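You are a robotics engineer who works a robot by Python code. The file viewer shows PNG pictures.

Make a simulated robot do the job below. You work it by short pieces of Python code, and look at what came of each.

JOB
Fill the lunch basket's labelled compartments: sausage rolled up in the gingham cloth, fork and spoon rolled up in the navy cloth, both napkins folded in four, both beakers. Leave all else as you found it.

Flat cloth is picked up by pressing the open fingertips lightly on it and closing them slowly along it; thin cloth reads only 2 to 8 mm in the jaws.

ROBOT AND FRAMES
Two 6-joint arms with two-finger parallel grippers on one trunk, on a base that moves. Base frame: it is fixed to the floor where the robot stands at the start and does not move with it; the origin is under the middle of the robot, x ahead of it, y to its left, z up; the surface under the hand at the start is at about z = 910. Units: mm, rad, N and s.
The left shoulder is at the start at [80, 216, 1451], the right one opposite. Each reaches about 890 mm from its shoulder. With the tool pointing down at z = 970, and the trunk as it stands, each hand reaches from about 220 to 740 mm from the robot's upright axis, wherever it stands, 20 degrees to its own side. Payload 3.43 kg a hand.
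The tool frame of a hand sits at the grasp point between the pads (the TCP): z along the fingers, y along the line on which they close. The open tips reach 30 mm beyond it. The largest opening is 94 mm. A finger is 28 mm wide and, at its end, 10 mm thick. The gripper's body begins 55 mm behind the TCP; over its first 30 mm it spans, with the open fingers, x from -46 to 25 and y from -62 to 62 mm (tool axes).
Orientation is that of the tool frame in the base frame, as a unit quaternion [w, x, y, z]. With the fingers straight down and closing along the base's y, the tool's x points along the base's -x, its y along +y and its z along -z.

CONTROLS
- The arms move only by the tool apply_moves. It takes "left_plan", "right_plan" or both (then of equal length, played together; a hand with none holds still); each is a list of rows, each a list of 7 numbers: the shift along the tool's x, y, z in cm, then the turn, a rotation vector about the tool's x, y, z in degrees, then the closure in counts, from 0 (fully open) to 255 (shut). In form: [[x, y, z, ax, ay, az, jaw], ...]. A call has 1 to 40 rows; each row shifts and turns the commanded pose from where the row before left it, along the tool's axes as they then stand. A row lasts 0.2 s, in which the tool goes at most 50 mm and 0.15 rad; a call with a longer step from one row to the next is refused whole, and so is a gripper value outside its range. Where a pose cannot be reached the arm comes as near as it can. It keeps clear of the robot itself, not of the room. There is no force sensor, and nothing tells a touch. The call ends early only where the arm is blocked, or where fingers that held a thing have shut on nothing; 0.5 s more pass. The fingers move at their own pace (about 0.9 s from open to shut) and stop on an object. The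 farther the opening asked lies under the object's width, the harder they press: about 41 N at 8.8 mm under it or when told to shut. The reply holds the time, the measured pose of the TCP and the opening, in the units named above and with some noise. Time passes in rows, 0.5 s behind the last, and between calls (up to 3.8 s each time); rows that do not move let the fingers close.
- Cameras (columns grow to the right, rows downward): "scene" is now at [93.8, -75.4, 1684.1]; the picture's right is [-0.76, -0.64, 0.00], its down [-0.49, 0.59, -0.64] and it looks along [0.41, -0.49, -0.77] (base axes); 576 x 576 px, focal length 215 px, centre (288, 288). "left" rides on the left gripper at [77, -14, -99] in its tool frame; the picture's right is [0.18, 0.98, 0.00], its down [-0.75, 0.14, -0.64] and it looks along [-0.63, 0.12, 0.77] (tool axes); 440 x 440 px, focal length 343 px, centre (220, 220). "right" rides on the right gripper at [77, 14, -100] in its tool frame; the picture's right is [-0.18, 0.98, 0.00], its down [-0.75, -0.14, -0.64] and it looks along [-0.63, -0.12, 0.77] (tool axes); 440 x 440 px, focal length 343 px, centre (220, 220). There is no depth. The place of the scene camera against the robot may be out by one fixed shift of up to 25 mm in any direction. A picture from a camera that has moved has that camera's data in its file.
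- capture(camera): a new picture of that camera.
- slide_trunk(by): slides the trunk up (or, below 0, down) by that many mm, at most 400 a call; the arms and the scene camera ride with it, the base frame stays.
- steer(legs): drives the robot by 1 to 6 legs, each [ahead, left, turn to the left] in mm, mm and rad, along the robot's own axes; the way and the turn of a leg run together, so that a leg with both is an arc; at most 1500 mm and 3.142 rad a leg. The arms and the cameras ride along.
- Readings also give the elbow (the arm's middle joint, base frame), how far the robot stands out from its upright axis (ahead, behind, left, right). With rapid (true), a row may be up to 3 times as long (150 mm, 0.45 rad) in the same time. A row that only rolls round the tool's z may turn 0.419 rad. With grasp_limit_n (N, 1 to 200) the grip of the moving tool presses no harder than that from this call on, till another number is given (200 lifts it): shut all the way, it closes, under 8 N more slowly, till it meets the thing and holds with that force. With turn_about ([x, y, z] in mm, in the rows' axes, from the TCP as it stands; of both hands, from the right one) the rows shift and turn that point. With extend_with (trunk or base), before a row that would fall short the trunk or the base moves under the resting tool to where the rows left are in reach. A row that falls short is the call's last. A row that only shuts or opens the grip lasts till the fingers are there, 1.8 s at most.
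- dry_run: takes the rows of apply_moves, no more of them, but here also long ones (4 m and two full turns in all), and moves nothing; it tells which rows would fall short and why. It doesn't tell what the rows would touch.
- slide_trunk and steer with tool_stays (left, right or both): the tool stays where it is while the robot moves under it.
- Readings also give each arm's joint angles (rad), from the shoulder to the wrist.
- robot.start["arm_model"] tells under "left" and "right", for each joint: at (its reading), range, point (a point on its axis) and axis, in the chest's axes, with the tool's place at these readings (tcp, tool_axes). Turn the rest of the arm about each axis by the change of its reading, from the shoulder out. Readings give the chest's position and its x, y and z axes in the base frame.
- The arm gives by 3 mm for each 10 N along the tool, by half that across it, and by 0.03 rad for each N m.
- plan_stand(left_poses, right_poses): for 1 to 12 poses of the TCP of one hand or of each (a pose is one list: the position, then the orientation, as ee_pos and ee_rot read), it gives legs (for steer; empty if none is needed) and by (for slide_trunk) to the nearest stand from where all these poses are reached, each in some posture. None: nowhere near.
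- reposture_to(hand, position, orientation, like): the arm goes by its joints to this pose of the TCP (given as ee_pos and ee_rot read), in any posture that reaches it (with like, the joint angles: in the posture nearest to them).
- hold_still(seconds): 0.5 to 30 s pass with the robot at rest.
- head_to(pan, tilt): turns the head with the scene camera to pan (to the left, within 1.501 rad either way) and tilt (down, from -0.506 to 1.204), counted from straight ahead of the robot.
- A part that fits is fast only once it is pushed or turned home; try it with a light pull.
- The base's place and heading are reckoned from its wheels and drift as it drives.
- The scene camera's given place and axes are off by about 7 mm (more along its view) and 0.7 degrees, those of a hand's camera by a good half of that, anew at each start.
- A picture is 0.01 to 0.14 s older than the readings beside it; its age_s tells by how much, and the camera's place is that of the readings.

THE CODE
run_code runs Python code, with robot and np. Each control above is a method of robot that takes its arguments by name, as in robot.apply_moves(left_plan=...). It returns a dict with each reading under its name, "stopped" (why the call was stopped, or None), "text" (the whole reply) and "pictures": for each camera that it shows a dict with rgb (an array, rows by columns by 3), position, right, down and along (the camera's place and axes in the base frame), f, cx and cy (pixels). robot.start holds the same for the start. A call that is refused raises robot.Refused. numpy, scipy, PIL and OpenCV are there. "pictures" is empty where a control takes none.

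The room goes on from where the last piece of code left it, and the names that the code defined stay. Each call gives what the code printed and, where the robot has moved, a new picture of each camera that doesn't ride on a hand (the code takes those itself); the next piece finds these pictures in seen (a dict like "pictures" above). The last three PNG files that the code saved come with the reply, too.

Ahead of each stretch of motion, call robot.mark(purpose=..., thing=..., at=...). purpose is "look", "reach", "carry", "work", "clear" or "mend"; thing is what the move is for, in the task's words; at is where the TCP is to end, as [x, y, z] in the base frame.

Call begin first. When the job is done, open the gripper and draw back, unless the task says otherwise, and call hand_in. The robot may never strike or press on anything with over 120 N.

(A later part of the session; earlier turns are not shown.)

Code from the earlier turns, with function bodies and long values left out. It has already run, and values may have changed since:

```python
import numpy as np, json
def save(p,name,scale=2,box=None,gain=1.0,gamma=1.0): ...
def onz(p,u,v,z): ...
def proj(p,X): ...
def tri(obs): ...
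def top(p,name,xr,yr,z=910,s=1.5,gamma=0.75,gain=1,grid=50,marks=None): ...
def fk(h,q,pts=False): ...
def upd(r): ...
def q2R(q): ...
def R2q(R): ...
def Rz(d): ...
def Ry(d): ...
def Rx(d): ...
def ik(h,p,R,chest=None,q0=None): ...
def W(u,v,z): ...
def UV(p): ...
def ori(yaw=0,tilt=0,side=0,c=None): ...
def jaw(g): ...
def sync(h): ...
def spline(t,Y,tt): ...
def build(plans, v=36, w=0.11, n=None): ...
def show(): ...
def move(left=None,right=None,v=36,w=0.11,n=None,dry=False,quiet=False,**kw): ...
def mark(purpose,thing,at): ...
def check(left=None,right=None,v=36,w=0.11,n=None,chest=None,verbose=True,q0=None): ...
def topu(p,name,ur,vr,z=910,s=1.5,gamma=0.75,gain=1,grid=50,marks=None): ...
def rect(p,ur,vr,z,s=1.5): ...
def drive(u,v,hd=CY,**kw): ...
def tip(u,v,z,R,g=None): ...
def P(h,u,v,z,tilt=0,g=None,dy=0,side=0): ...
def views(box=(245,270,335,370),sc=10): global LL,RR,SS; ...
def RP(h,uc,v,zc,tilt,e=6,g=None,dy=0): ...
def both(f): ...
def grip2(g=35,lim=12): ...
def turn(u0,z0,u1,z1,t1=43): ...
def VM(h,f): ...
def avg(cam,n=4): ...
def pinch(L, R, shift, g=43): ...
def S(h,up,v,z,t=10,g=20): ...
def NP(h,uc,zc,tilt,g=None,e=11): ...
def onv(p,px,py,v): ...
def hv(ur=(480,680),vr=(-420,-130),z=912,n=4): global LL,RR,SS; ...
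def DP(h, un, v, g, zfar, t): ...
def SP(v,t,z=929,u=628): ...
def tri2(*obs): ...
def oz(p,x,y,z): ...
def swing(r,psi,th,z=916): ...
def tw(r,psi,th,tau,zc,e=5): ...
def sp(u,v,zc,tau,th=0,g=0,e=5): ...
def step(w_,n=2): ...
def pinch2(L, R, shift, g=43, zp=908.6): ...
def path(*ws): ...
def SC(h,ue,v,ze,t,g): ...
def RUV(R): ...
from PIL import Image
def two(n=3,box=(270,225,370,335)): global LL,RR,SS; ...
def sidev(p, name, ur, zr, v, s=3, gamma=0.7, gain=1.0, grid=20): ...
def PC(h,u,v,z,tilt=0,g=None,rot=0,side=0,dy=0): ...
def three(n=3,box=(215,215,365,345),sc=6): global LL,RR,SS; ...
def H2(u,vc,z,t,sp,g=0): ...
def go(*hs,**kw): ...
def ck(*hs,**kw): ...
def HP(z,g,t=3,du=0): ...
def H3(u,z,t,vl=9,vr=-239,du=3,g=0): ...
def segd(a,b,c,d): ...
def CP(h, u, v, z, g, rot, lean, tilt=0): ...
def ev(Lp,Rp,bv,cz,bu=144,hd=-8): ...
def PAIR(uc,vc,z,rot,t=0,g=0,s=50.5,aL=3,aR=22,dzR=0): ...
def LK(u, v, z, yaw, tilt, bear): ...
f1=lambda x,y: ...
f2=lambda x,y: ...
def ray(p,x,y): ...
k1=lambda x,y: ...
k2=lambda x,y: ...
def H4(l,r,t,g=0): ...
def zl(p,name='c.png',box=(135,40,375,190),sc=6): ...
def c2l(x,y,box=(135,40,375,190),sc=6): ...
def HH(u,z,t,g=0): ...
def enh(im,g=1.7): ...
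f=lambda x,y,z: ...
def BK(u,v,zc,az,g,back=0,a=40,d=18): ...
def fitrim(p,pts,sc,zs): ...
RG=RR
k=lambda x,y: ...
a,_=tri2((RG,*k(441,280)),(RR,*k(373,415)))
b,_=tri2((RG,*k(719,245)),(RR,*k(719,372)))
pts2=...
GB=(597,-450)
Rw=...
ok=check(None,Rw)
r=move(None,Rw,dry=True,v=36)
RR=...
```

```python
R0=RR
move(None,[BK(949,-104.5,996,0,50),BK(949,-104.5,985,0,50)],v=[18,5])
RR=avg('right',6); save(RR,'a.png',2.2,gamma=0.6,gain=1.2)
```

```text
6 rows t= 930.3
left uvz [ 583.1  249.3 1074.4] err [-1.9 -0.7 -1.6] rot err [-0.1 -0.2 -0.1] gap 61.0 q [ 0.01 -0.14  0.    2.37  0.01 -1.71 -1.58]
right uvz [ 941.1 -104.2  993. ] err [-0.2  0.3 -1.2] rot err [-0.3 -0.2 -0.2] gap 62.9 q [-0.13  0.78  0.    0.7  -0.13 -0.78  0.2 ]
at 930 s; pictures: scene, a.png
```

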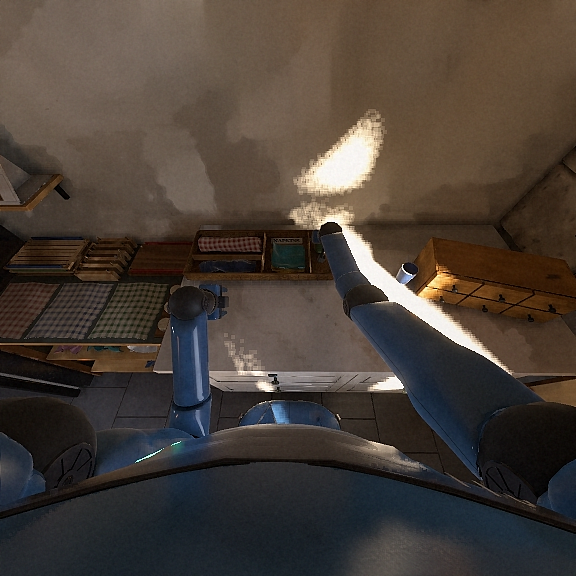

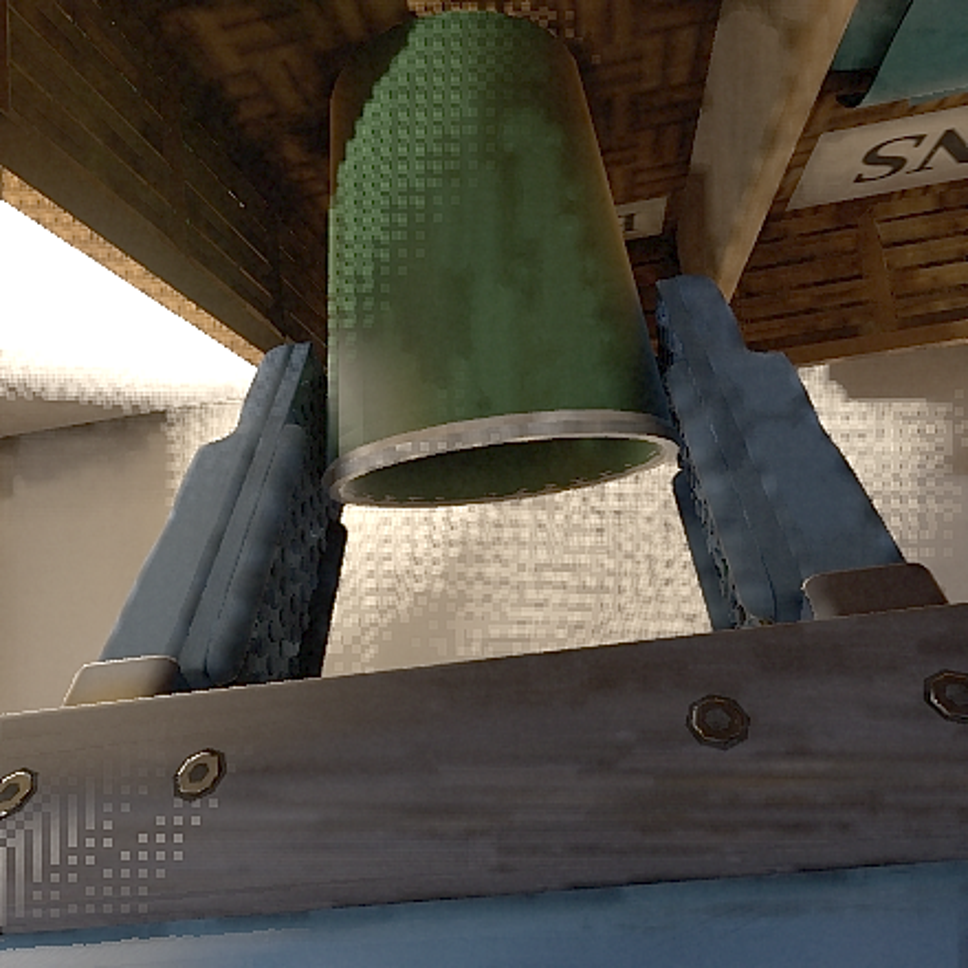

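```python
move(None,[BK(949,-104.5,983.6,0,50)],n=[1])
mark('clear','green beaker',BK(949,-104.5,984,0,80,back=75)[0])
move(None,[BK(949,-104.5,984,0,80)],n=[1],quiet=True)
move(None,[BK(949,-104.5,990,0,82,back=75)],v=24)
RR=avg('right',6); save(RR,'a.png',2.2,gamma=0.6,gain=1.2)
```

```text
1 rows t= 930.5
left uvz [ 583.   249.3 1074.4] err [-2.  -0.7 -1.6] rot err [-0.1 -0.2 -0.1] gap 61.0 q [ 0.01 -0.14  0.    2.37  0.01 -1.71 -1.58]
right uvz [ 941.  -104.3  993. ] err [-0.3  0.2  0.2] rot err [-0.2 -0.2 -0.1] gap 62.9 q [-0.13  0.77  0.    0.7  -0.13 -0.78  0.2 ]
4 rows t= 932.7
left uvz [ 583.2  249.3 1074.4] err [-1.8 -0.7 -1.6] rot err [-0.1 -0.2 -0.1] gap 61.0 q [ 0.01 -0.14  0.    2.37  0.01 -1.71 -1.58]
right uvz [ 892.  -104.  1055.1] err [-1.1  0.5 -1.5] rot err [-0.2  0.3 -0.1] gap 82.9 q [-0.14  0.58  0.    1.25 -0.11 -1.15  0.16]
at 933 s; pictures: scene, a.png
```

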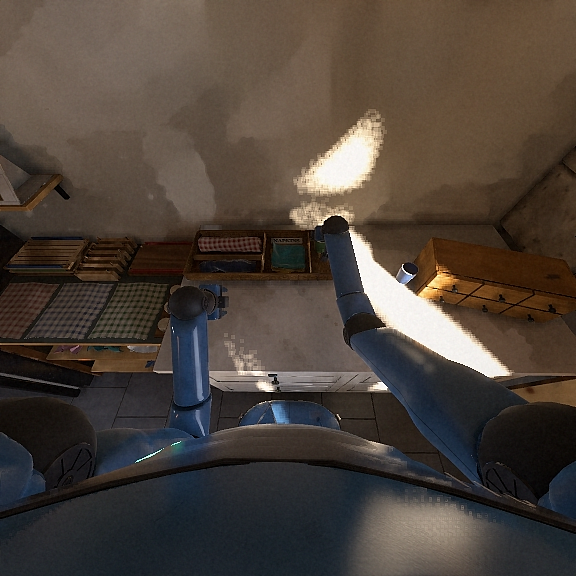

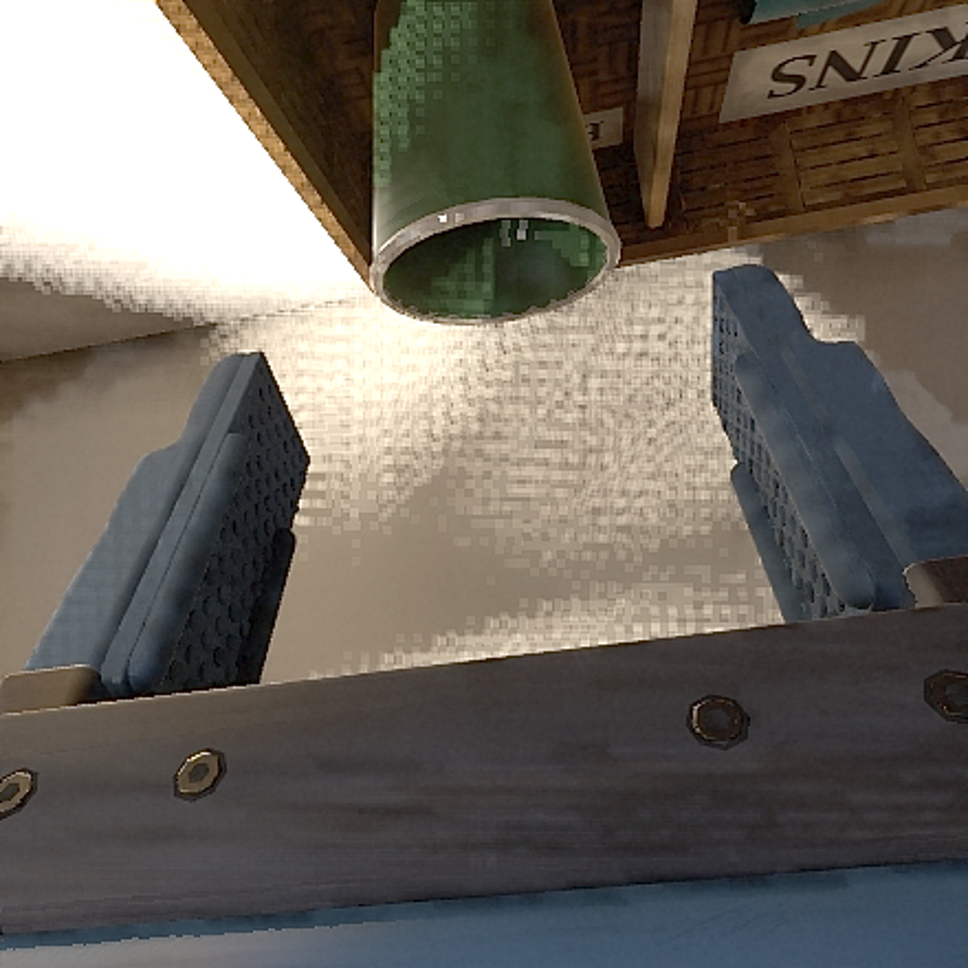

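```python
BB=(789,-440)
Rw=[BK(860,-290,990,-46,88,back=85),BK(*BB,979,-92,88,back=80)]
ok=check(None,Rw); r=move(None,Rw,dry=True,v=40,w=0.13)
if ok and 'every row' in r['text']:
    mark('reach','blue beaker',BK(*BB,979,-92,88)[0])
    move(None,Rw,v=40,w=0.13)
    RB=avg('right',6); save(RB,'a.png',2.4,gamma=0.7)
```

```text
right 16 rows; bad [] [] qmin [-0.14  0.46  0.    1.04 -0.7  -1.64  0.16] qmax [ 0.12  0.69  0.    1.48 -0.1  -1.14  1.41] maxstep 0.09 elbow zmin 1141
14 rows; every row is in reach
14 rows t= 936.1
left uvz [ 583.   249.3 1074.4] err [-2.  -0.7 -1.6] rot err [-0.1 -0.2 -0.1] gap 61.0 q [ 0.01 -0.14  0.    2.37  0.01 -1.71 -1.58]
right uvz [ 790.3 -380.2 1048.5] err [-0.8  0.7 -1. ] rot err [-0.1  0.   0.3] gap 88.1 q [ 0.12  0.68  0.    1.05 -0.7  -1.64  1.41]
at 936 s; pictures: scene, a.png
```

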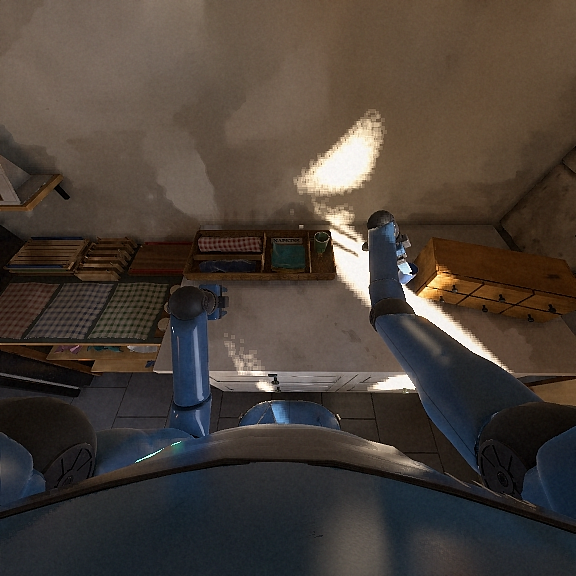

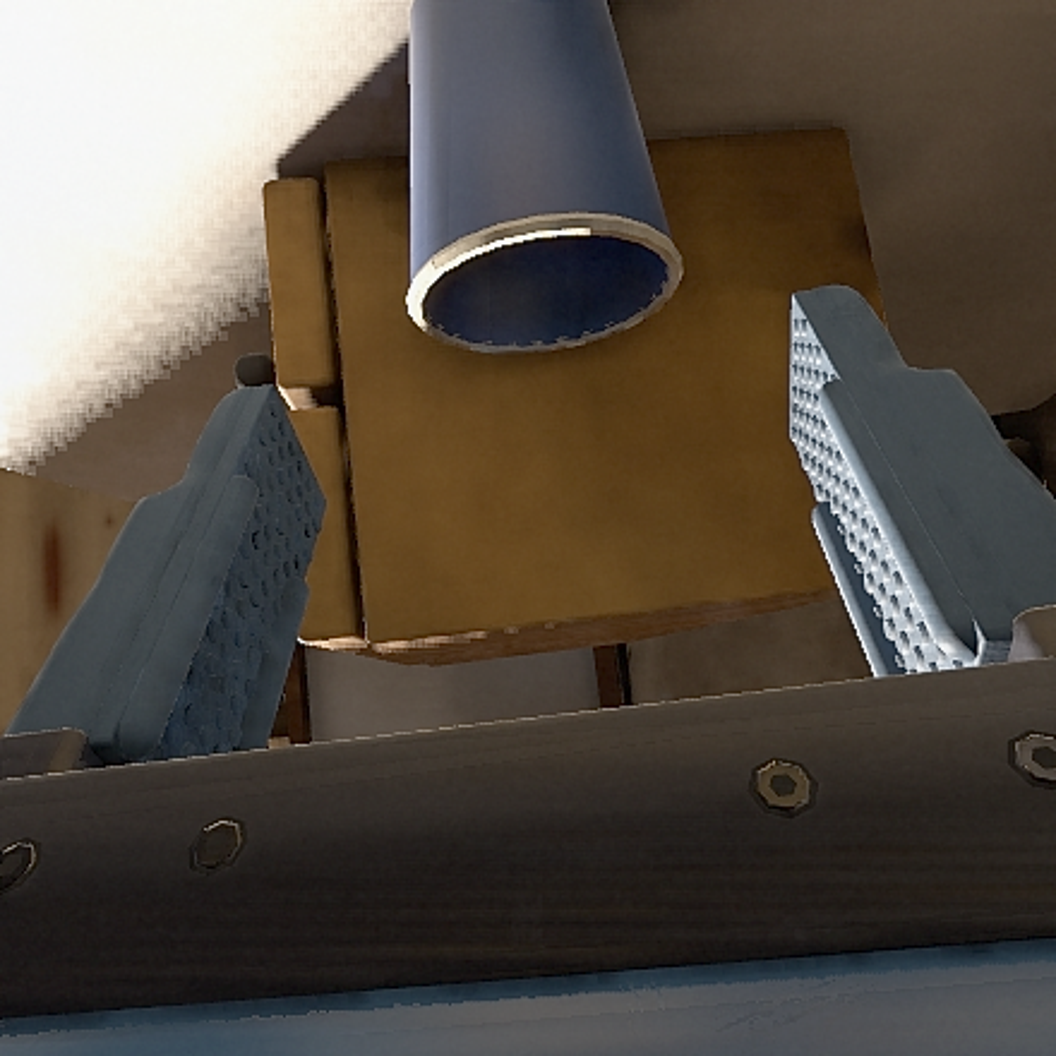

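```python
pts=[(406,300),(415,275),(450,243),(510,220),(575,212),(640,221),(674,244),(683,268),(670,298),(625,330),(565,348),(505,353),(450,345),(416,325)]
fitrim(RB,pts,2.4,(983,985,987))
print('green by the same fit'); fitrim(RG,[(441,280),(450,255),(480,222),(540,196),(610,188),(680,197),(712,222),(719,245),(705,278),(660,311),(600,329),(540,335),(480,327),(450,305)],2.4,(985,))
print('chest foot',oz(RB,*k(326,163),910),oz(RB,*k(845,128),910))
```

```text
983 [ 788.9 -439.3] dia 68.0 res 0.67
985 [ 789.3 -435.3] dia 66.5 res 0.65
987 [ 789.7 -431.2] dia 65.0 res 0.65
green by the same fit
985 [ 596.7 -450.2] dia 66.6 res 0.78
chest foot [ 724.  -473.4  910. ] [ 886. -512.  910.]
at 936 s; pictures: none, as the robot has not moved
```

```python
BB=(789.8,-435.5)
Rw=[BK(*BB,979.5,-93,84,back=35),BK(*BB,979.5,-93,82)]
ok=check(None,Rw); r=move(None,Rw,dry=True)
if ok and 'every row' in r['text']:
    r=move(None,Rw,v=[24,14])
    if not r['stopped']:
        move(None,[BK(*BB,979.5,-93,50)],n=[1],grasp_limit_n=10)
    RR=avg('right',4); save(RR,'a.png',2.2,gamma=0.7)
```

```text
right 3 rows; bad [] [] qmin [ 0.12  0.69  0.    0.74 -0.7  -1.64  1.41] qmax [ 0.2   0.75  0.    1.04 -0.69 -1.42  1.52] maxstep 0.14 elbow zmin 1194
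3 rows; every row is in reach
5 rows t= 937.6
left uvz [ 583.1  249.2 1074.4] err [-1.9 -0.8 -1.6] rot err [-0.1 -0.2 -0.1] gap 61.0 q [ 0.01 -0.14  0.    2.37  0.01 -1.71 -1.58]
right uvz [ 790.1 -427.6  987.6] err [-0.1  0.2 -1.1] rot err [-0.1  0.1  0.1] gap 82.1 q [ 0.2   0.74  0.    0.74 -0.7  -1.42  1.52]
1 rows t= 939.6
left uvz [ 583.2  249.1 1074.3] err [-1.8 -0.9 -1.7] rot err [-0.1 -0.2 -0.1] gap 61.0 q [ 0.01 -0.14  0.    2.37  0.01 -1.71 -1.58]
right uvz [ 789.9 -427.8  987.2] err [-0.3 -0.  -1.5] rot err [-0.1  0.3  0.1] gap 61.4 q [ 0.2   0.74  0.    0.74 -0.7  -1.42  1.52]
at 940 s; pictures: scene, a.png
```

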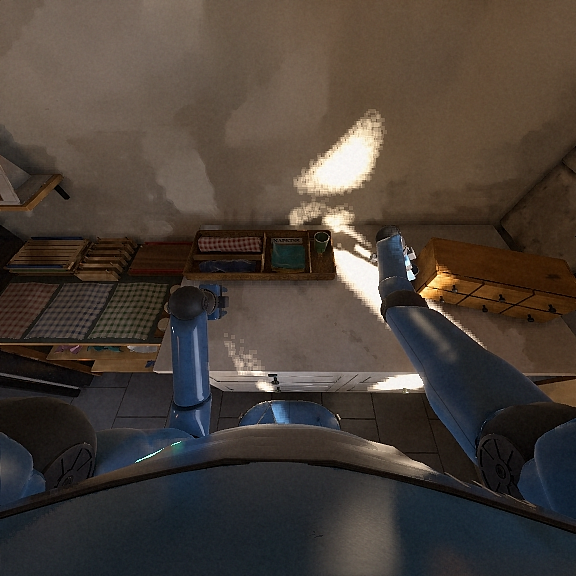

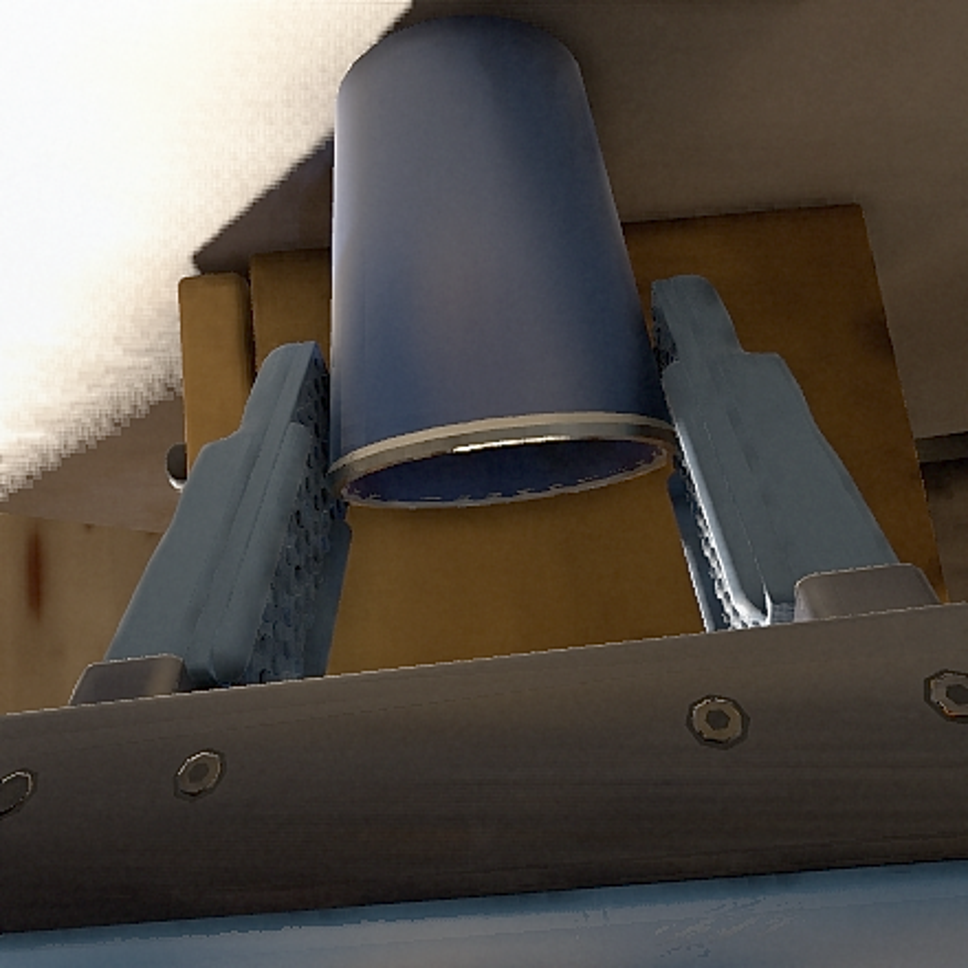

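```python
Rw=[BK(790,-433,1000,-93,50),BK(792,-395,1038,-86,50),BK(805,-255,1052,-46,50),BK(845,-128,1048,-7,50),BK(853,-104.5,1030,0,50)]
ok=check(None,Rw); r=move(None,Rw,dry=True,v=36,w=0.12)
if ok and 'every row' in r['text']:
    mark('carry','blue beaker',BK(853,-104.5,985,0,50)[0])
    move(None,Rw,v=[14,26,36,36,20],w=0.12)
    RR=avg('right',6); save(RR,'a.png',2.2,gamma=0.6,gain=1.2); SS=avg('scene',8); save(SS,'b.png',6,box=(240,200,400,340),gamma=0.7,gain=1.2)
    topu(RR,'c.png',(800,1060),(-200,-20),z=950,s=4,gamma=0.6,gain=1.3,grid=20)
```

```text
right 19 rows; bad [] [] qmin [-0.16  0.39  0.    0.74 -0.7  -1.59  0.16] qmax [ 0.2   0.75  0.    1.58 -0.11 -1.19  1.52] maxstep 0.14 elbow zmin 1129
17 rows; every row is in reach
19 rows t= 944.0
left uvz [ 583.2  249.3 1074.3] err [-1.8 -0.7 -1.7] rot err [-0.1 -0.2 -0.1] gap 61.0 q [ 0.01 -0.14  0.    2.37  0.01 -1.71 -1.58]
right uvz [ 844.8 -103.3 1037.8] err [-0.5  1.2 -1.4] rot err [-0.1  0.3  0. ] gap 61.4 q [-0.16  0.43  0.    1.44 -0.11 -1.19  0.17]
at 944 s; pictures: scene, a.png, b.png, c.png
```

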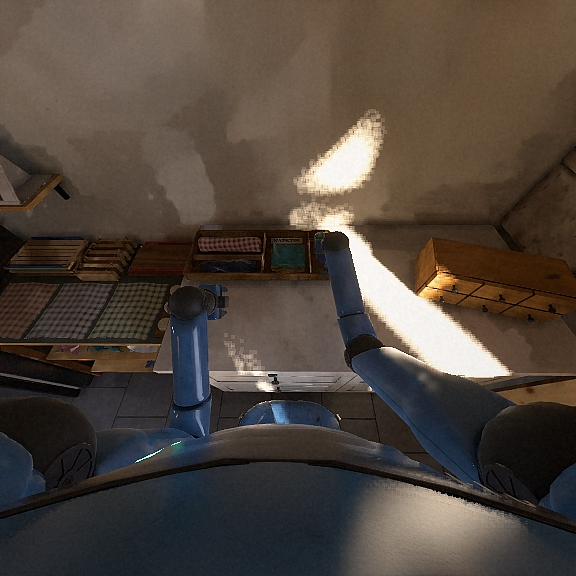

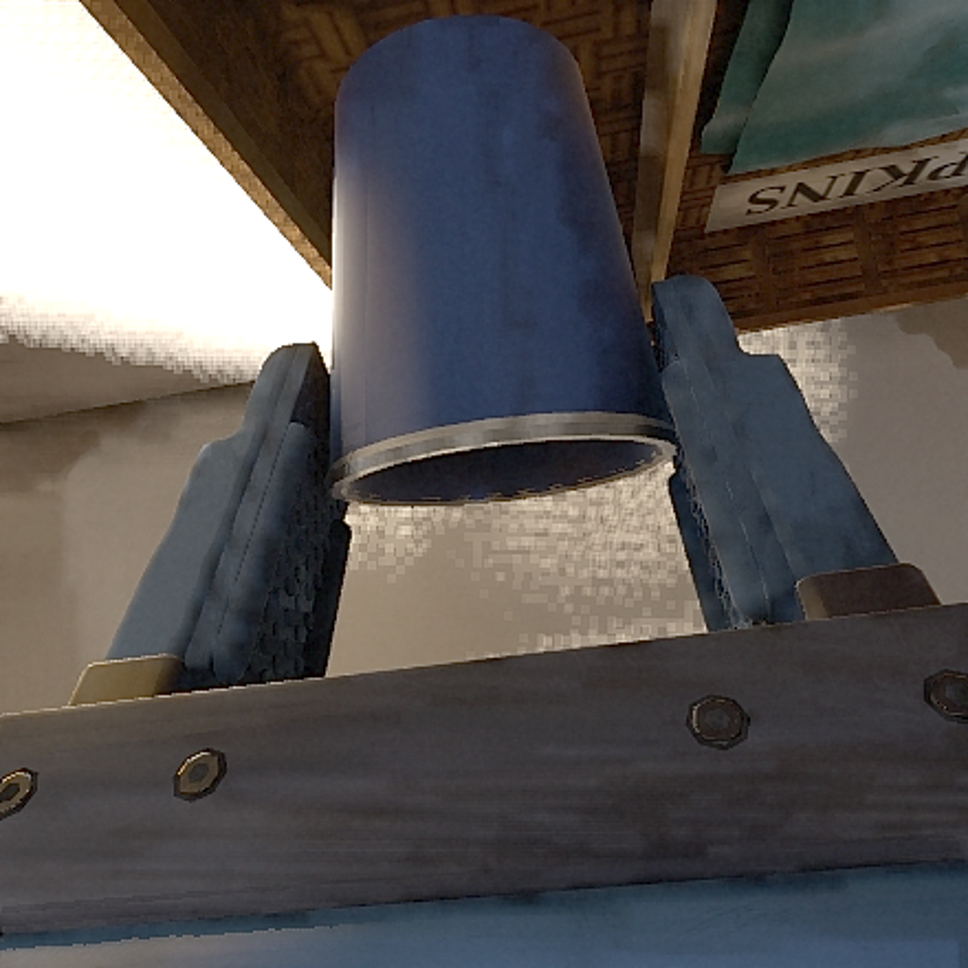

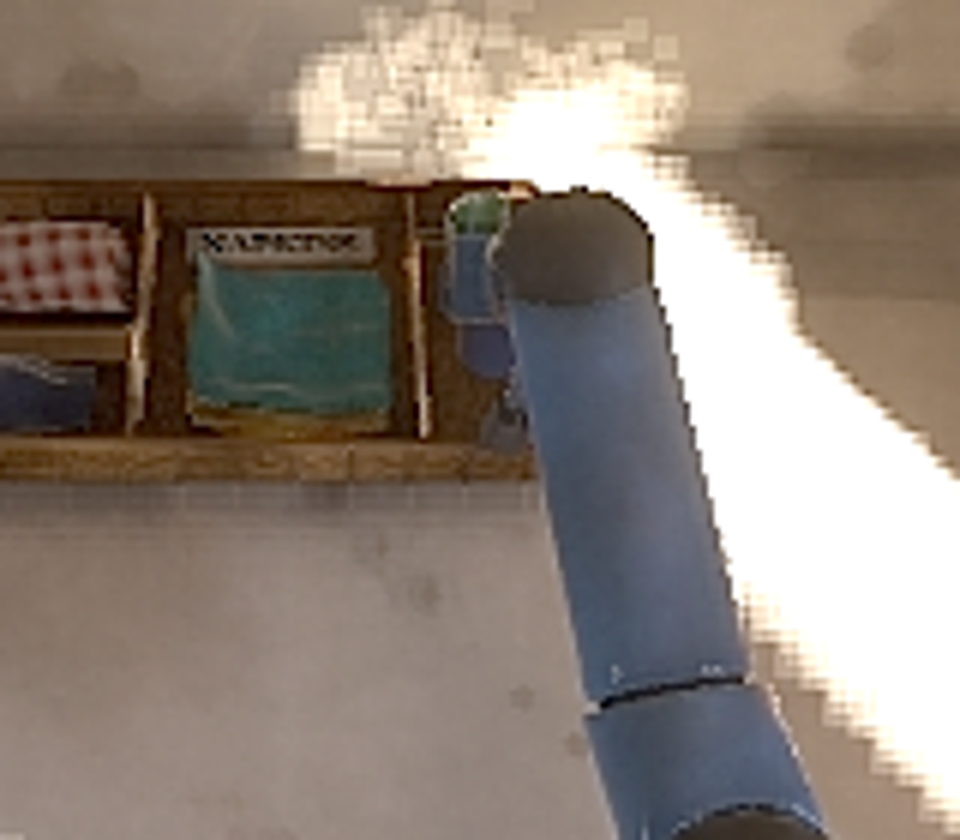

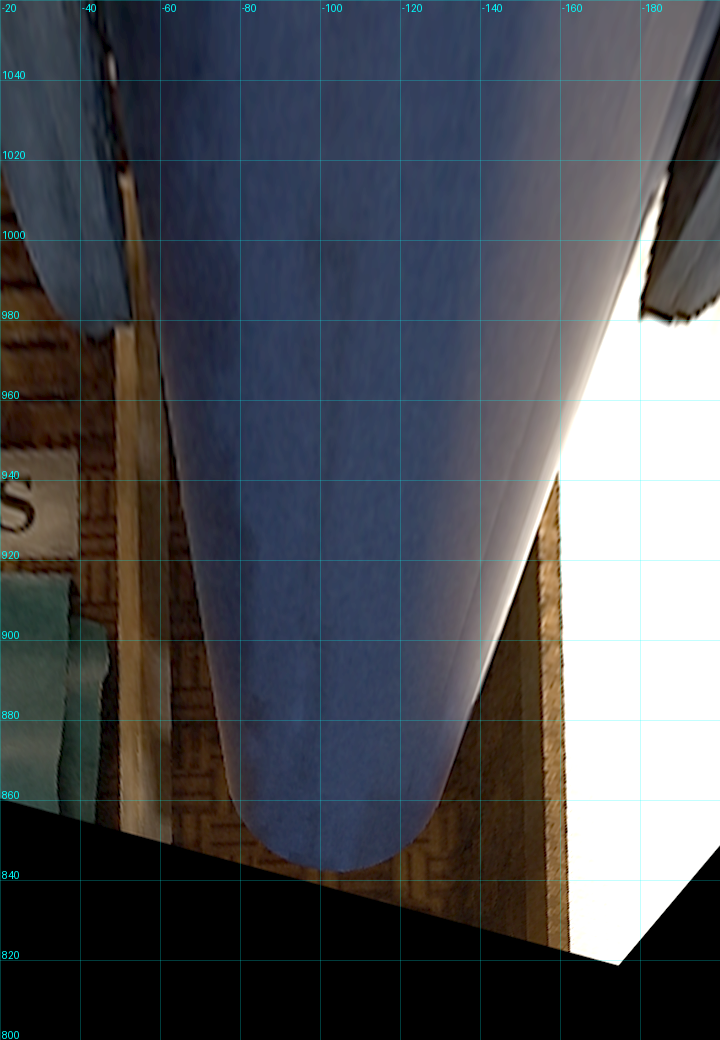

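```python
r=move(None,[BK(853,-105.5,996,0,50),BK(853,-105.5,984,0,50)],v=[18,5])
if not r['stopped']:
    mark('clear','blue beaker',BK(700,-230,1010,-8,88,back=80)[0])
    move(None,[BK(853,-105.5,984.2,0,80)],n=[1],quiet=True)
    Rw=[BK(853,-105.5,990,0,84,back=70),BK(700,-230,1010,-8,90,back=80)]
    if check(None,Rw): move(None,Rw,v=[24,36])
    three(8,(180,205,360,300),8)
```

```text
5 rows t= 945.2
left uvz [ 582.9  249.3 1074.5] err [-2.1 -0.7 -1.5] rot err [-0.1 -0.2 -0.1] gap 61.0 q [ 0.01 -0.14  0.    2.37  0.01 -1.71 -1.58]
right uvz [ 844.4 -105.1  993.1] err [-0.8  0.4 -0.1] rot err [-0.1  0.   0. ] gap 61.4 q [-0.16  0.41  0.    1.33 -0.12 -1.06  0.18]
right 9 rows; bad [] [] qmin [-0.17 -0.08  0.    1.33 -0.12 -1.49  0.06] qmax [ 0.07  0.41  0.    2.26 -0.05 -1.05  0.18] maxstep 0.13 elbow zmin 1086
10 rows t= 948.7
left uvz [ 583.2  249.4 1074.3] err [-1.8 -0.6 -1.7] rot err [-0.1 -0.2 -0.1] gap 61.0 q [ 0.01 -0.14  0.    2.37  0.01 -1.71 -1.58]
right uvz [ 640.6 -221.4 1079.1] err [-0.8  0.4 -1.4] rot err [-0.3 -0.  -0. ] gap 88.4 q [ 0.07 -0.08  0.    2.26 -0.05 -1.48  0.06]
at 949 s; pictures: scene, a.png, b.png
```

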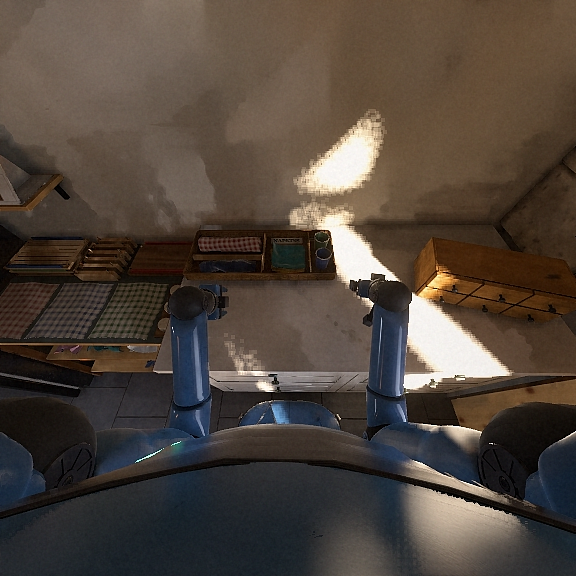

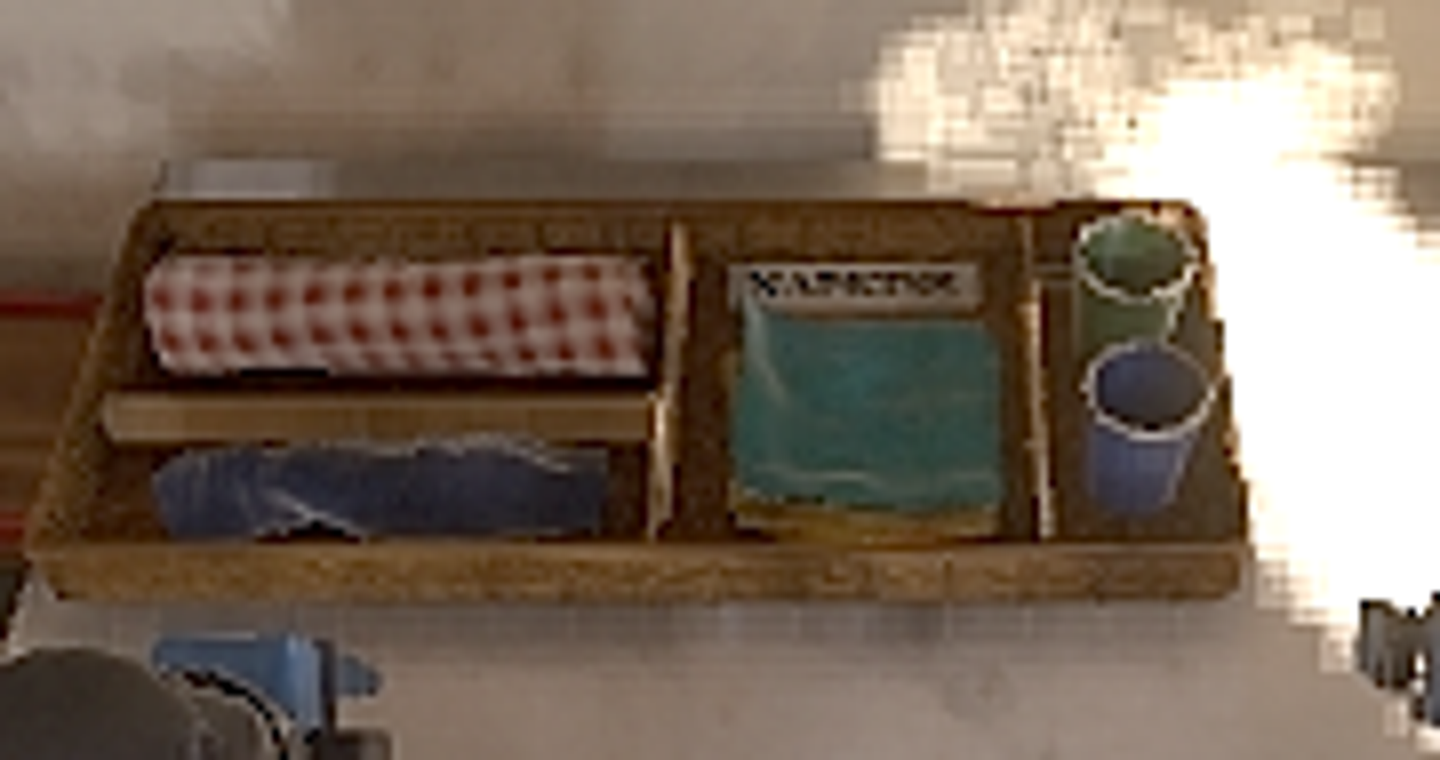

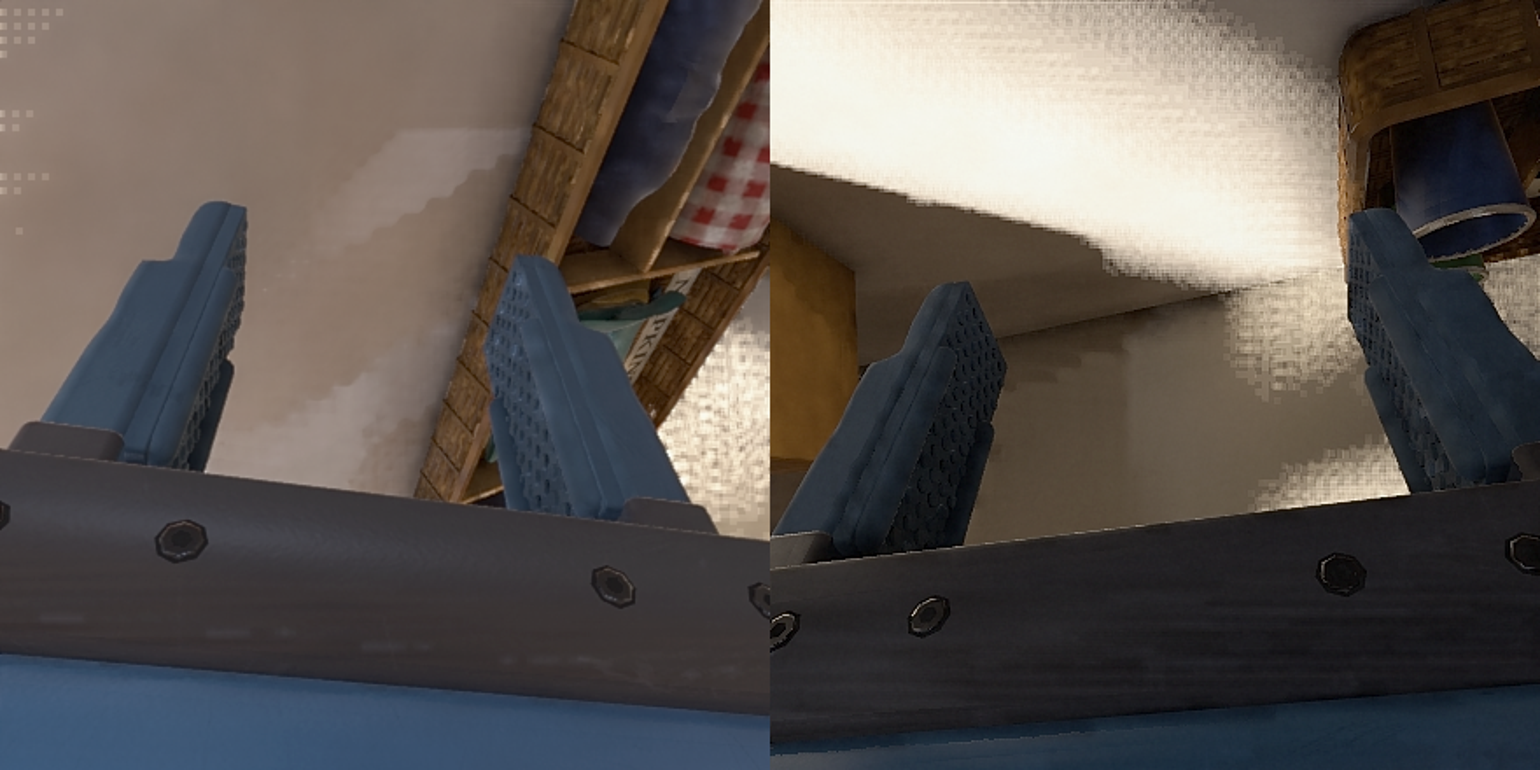

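```python
SS=avg('scene',24); LL=avg('left',12)
topu(SS,'a.png',(760,1090),(-200,500),z=935,s=2.2,gamma=0.65,gain=1.3,grid=100)
Image.fromarray(enh(LL['rgb'][0:200,290:440],1.6)).resize((750,1000),Image.BICUBIC).save('b.png')
s0=robot.start['pictures']['scene']
topu(s0,'t0.png',(380,1150),(-1000,900),z=910,s=0.7,gamma=0.7,grid=200)
topu(SS,'t1.png',(380,1150),(-1000,900),z=910,s=0.7,gamma=0.7,grid=200)
a=Image.open('t0.png'); b=Image.open('t1.png'); c=Image.new('RGB',(a.width,a.height*2)); c.paste(a,(0,0)); c.paste(b,(0,a.height)); c.save('c.png')
Image.open('a.png').save('a.png'); Image.open('b.png').save('b.png')
show()
```

```text
left uvz [ 583.2  249.4 1074.3] err [-1.8 -0.6 -1.7] rot err [-0.1 -0.2 -0.1] gap 61.0 q [ 0.01 -0.14  0.    2.37  0.01 -1.71 -1.58]
right uvz [ 640.6 -221.4 1079.1] err [-0.8  0.4 -1.4] rot err [-0.3 -0.  -0. ] gap 88.4 q [ 0.07 -0.08  0.    2.26 -0.05 -1.48  0.06]
at 949 s; pictures: c.png, a.png, b.png
```

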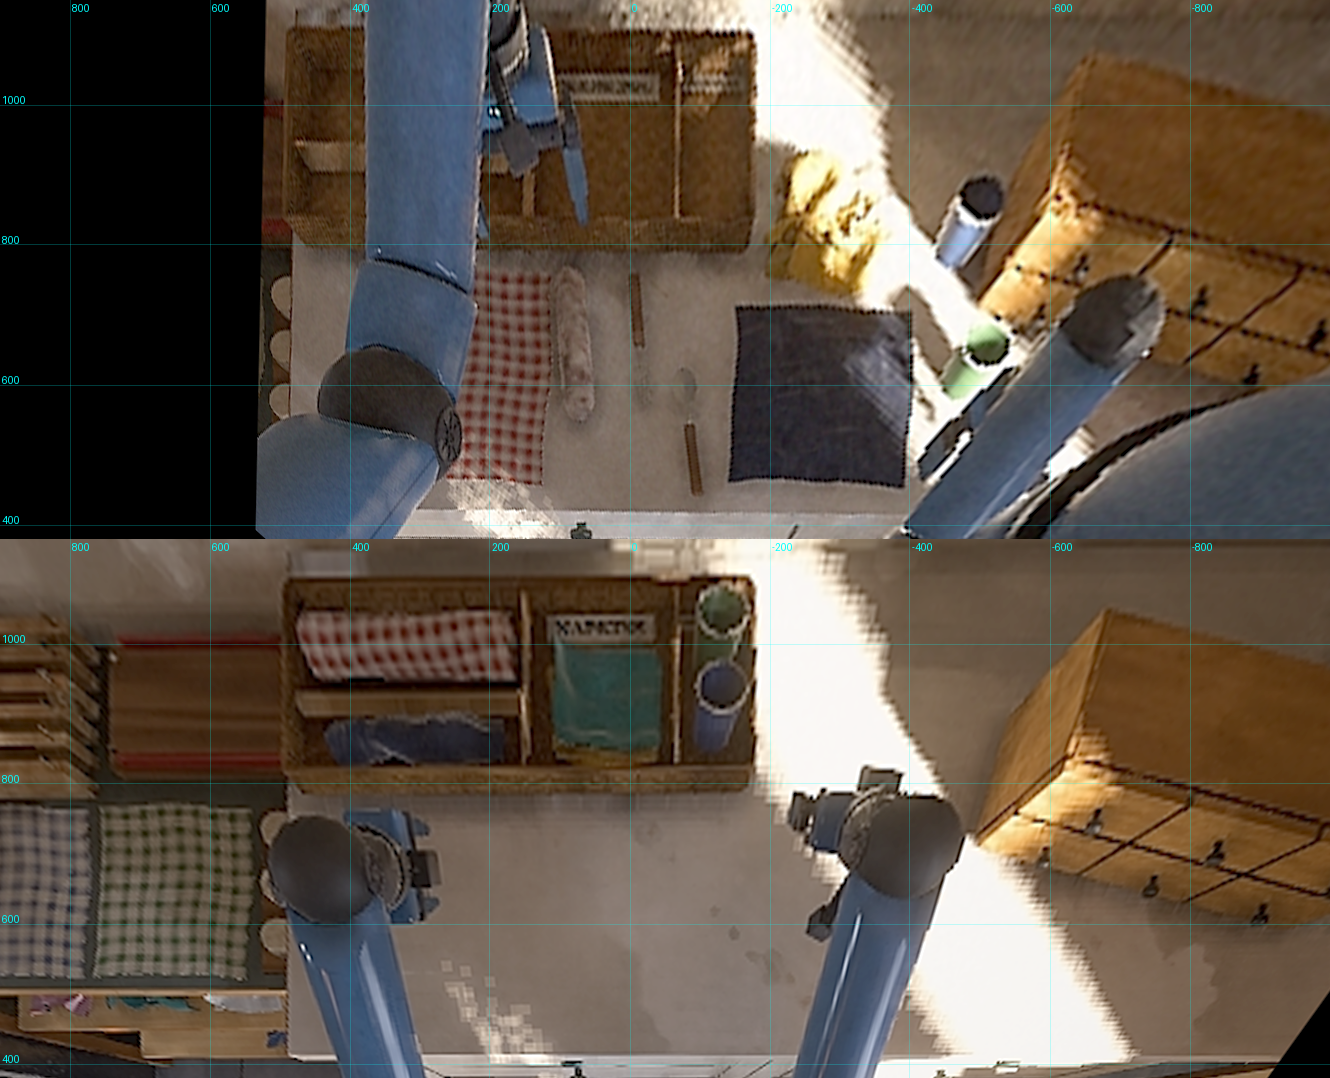

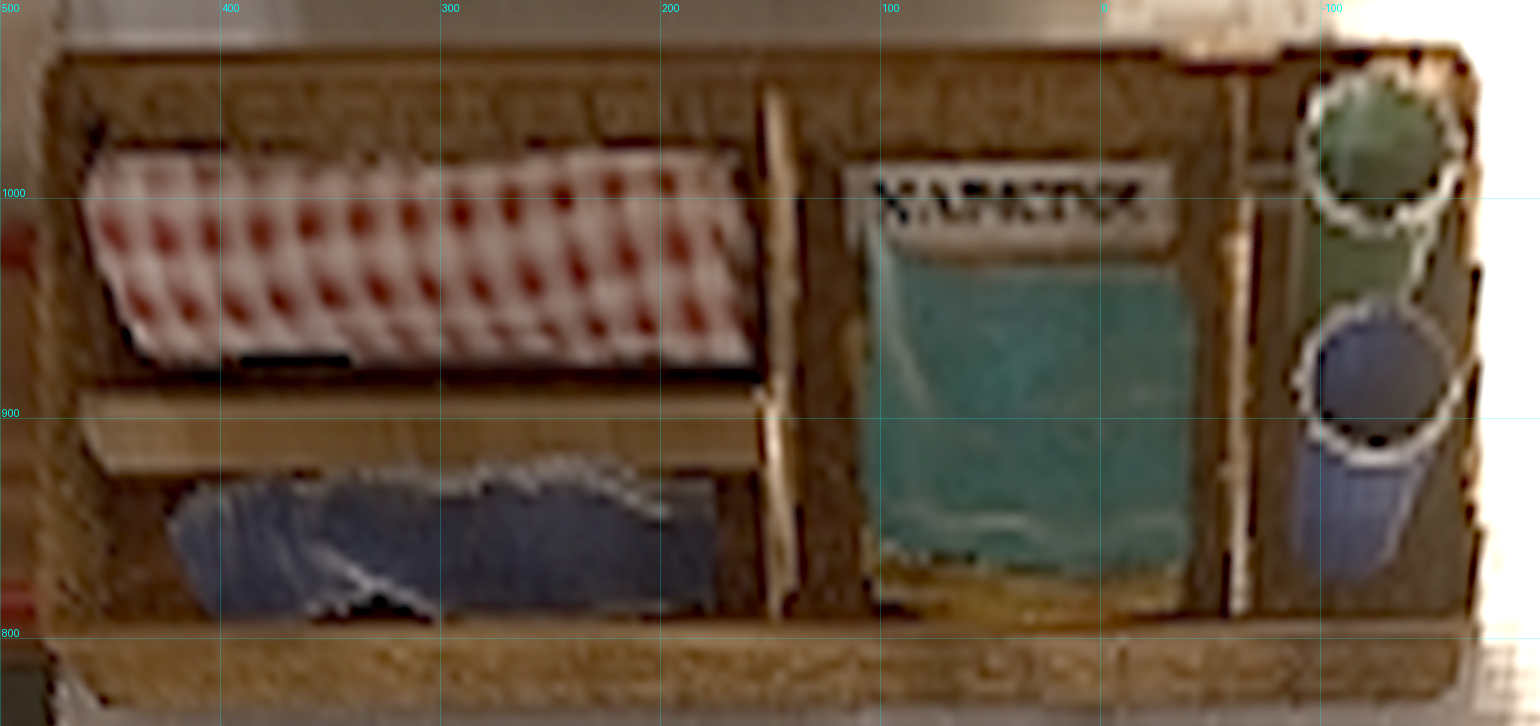

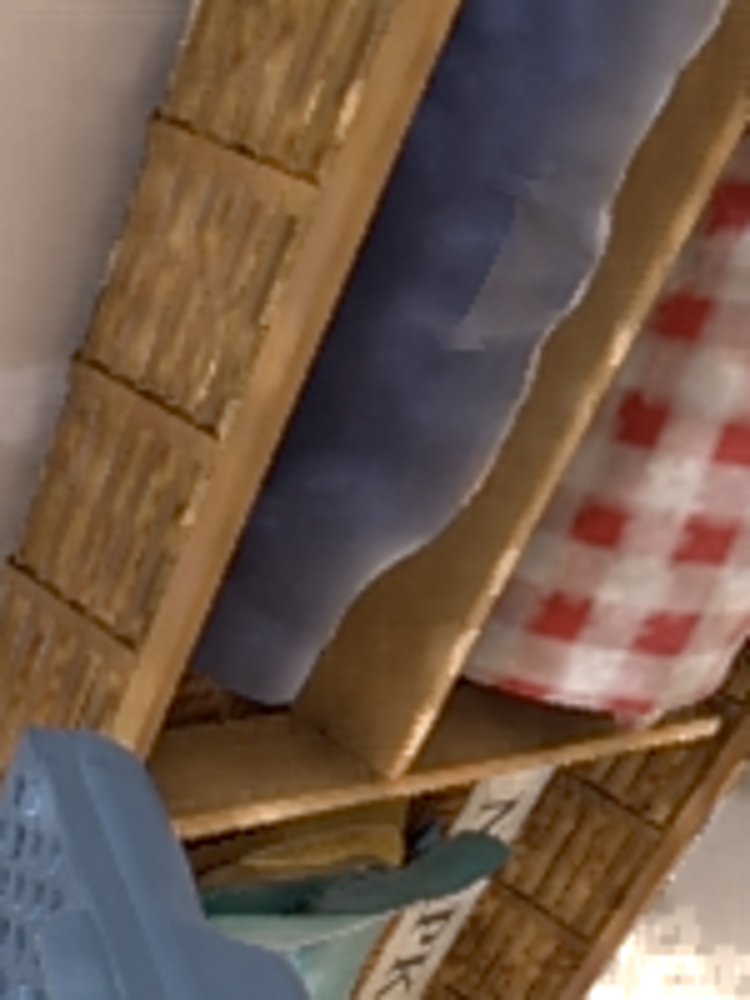

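Request:
hand_in()

```text
Handed in.
```

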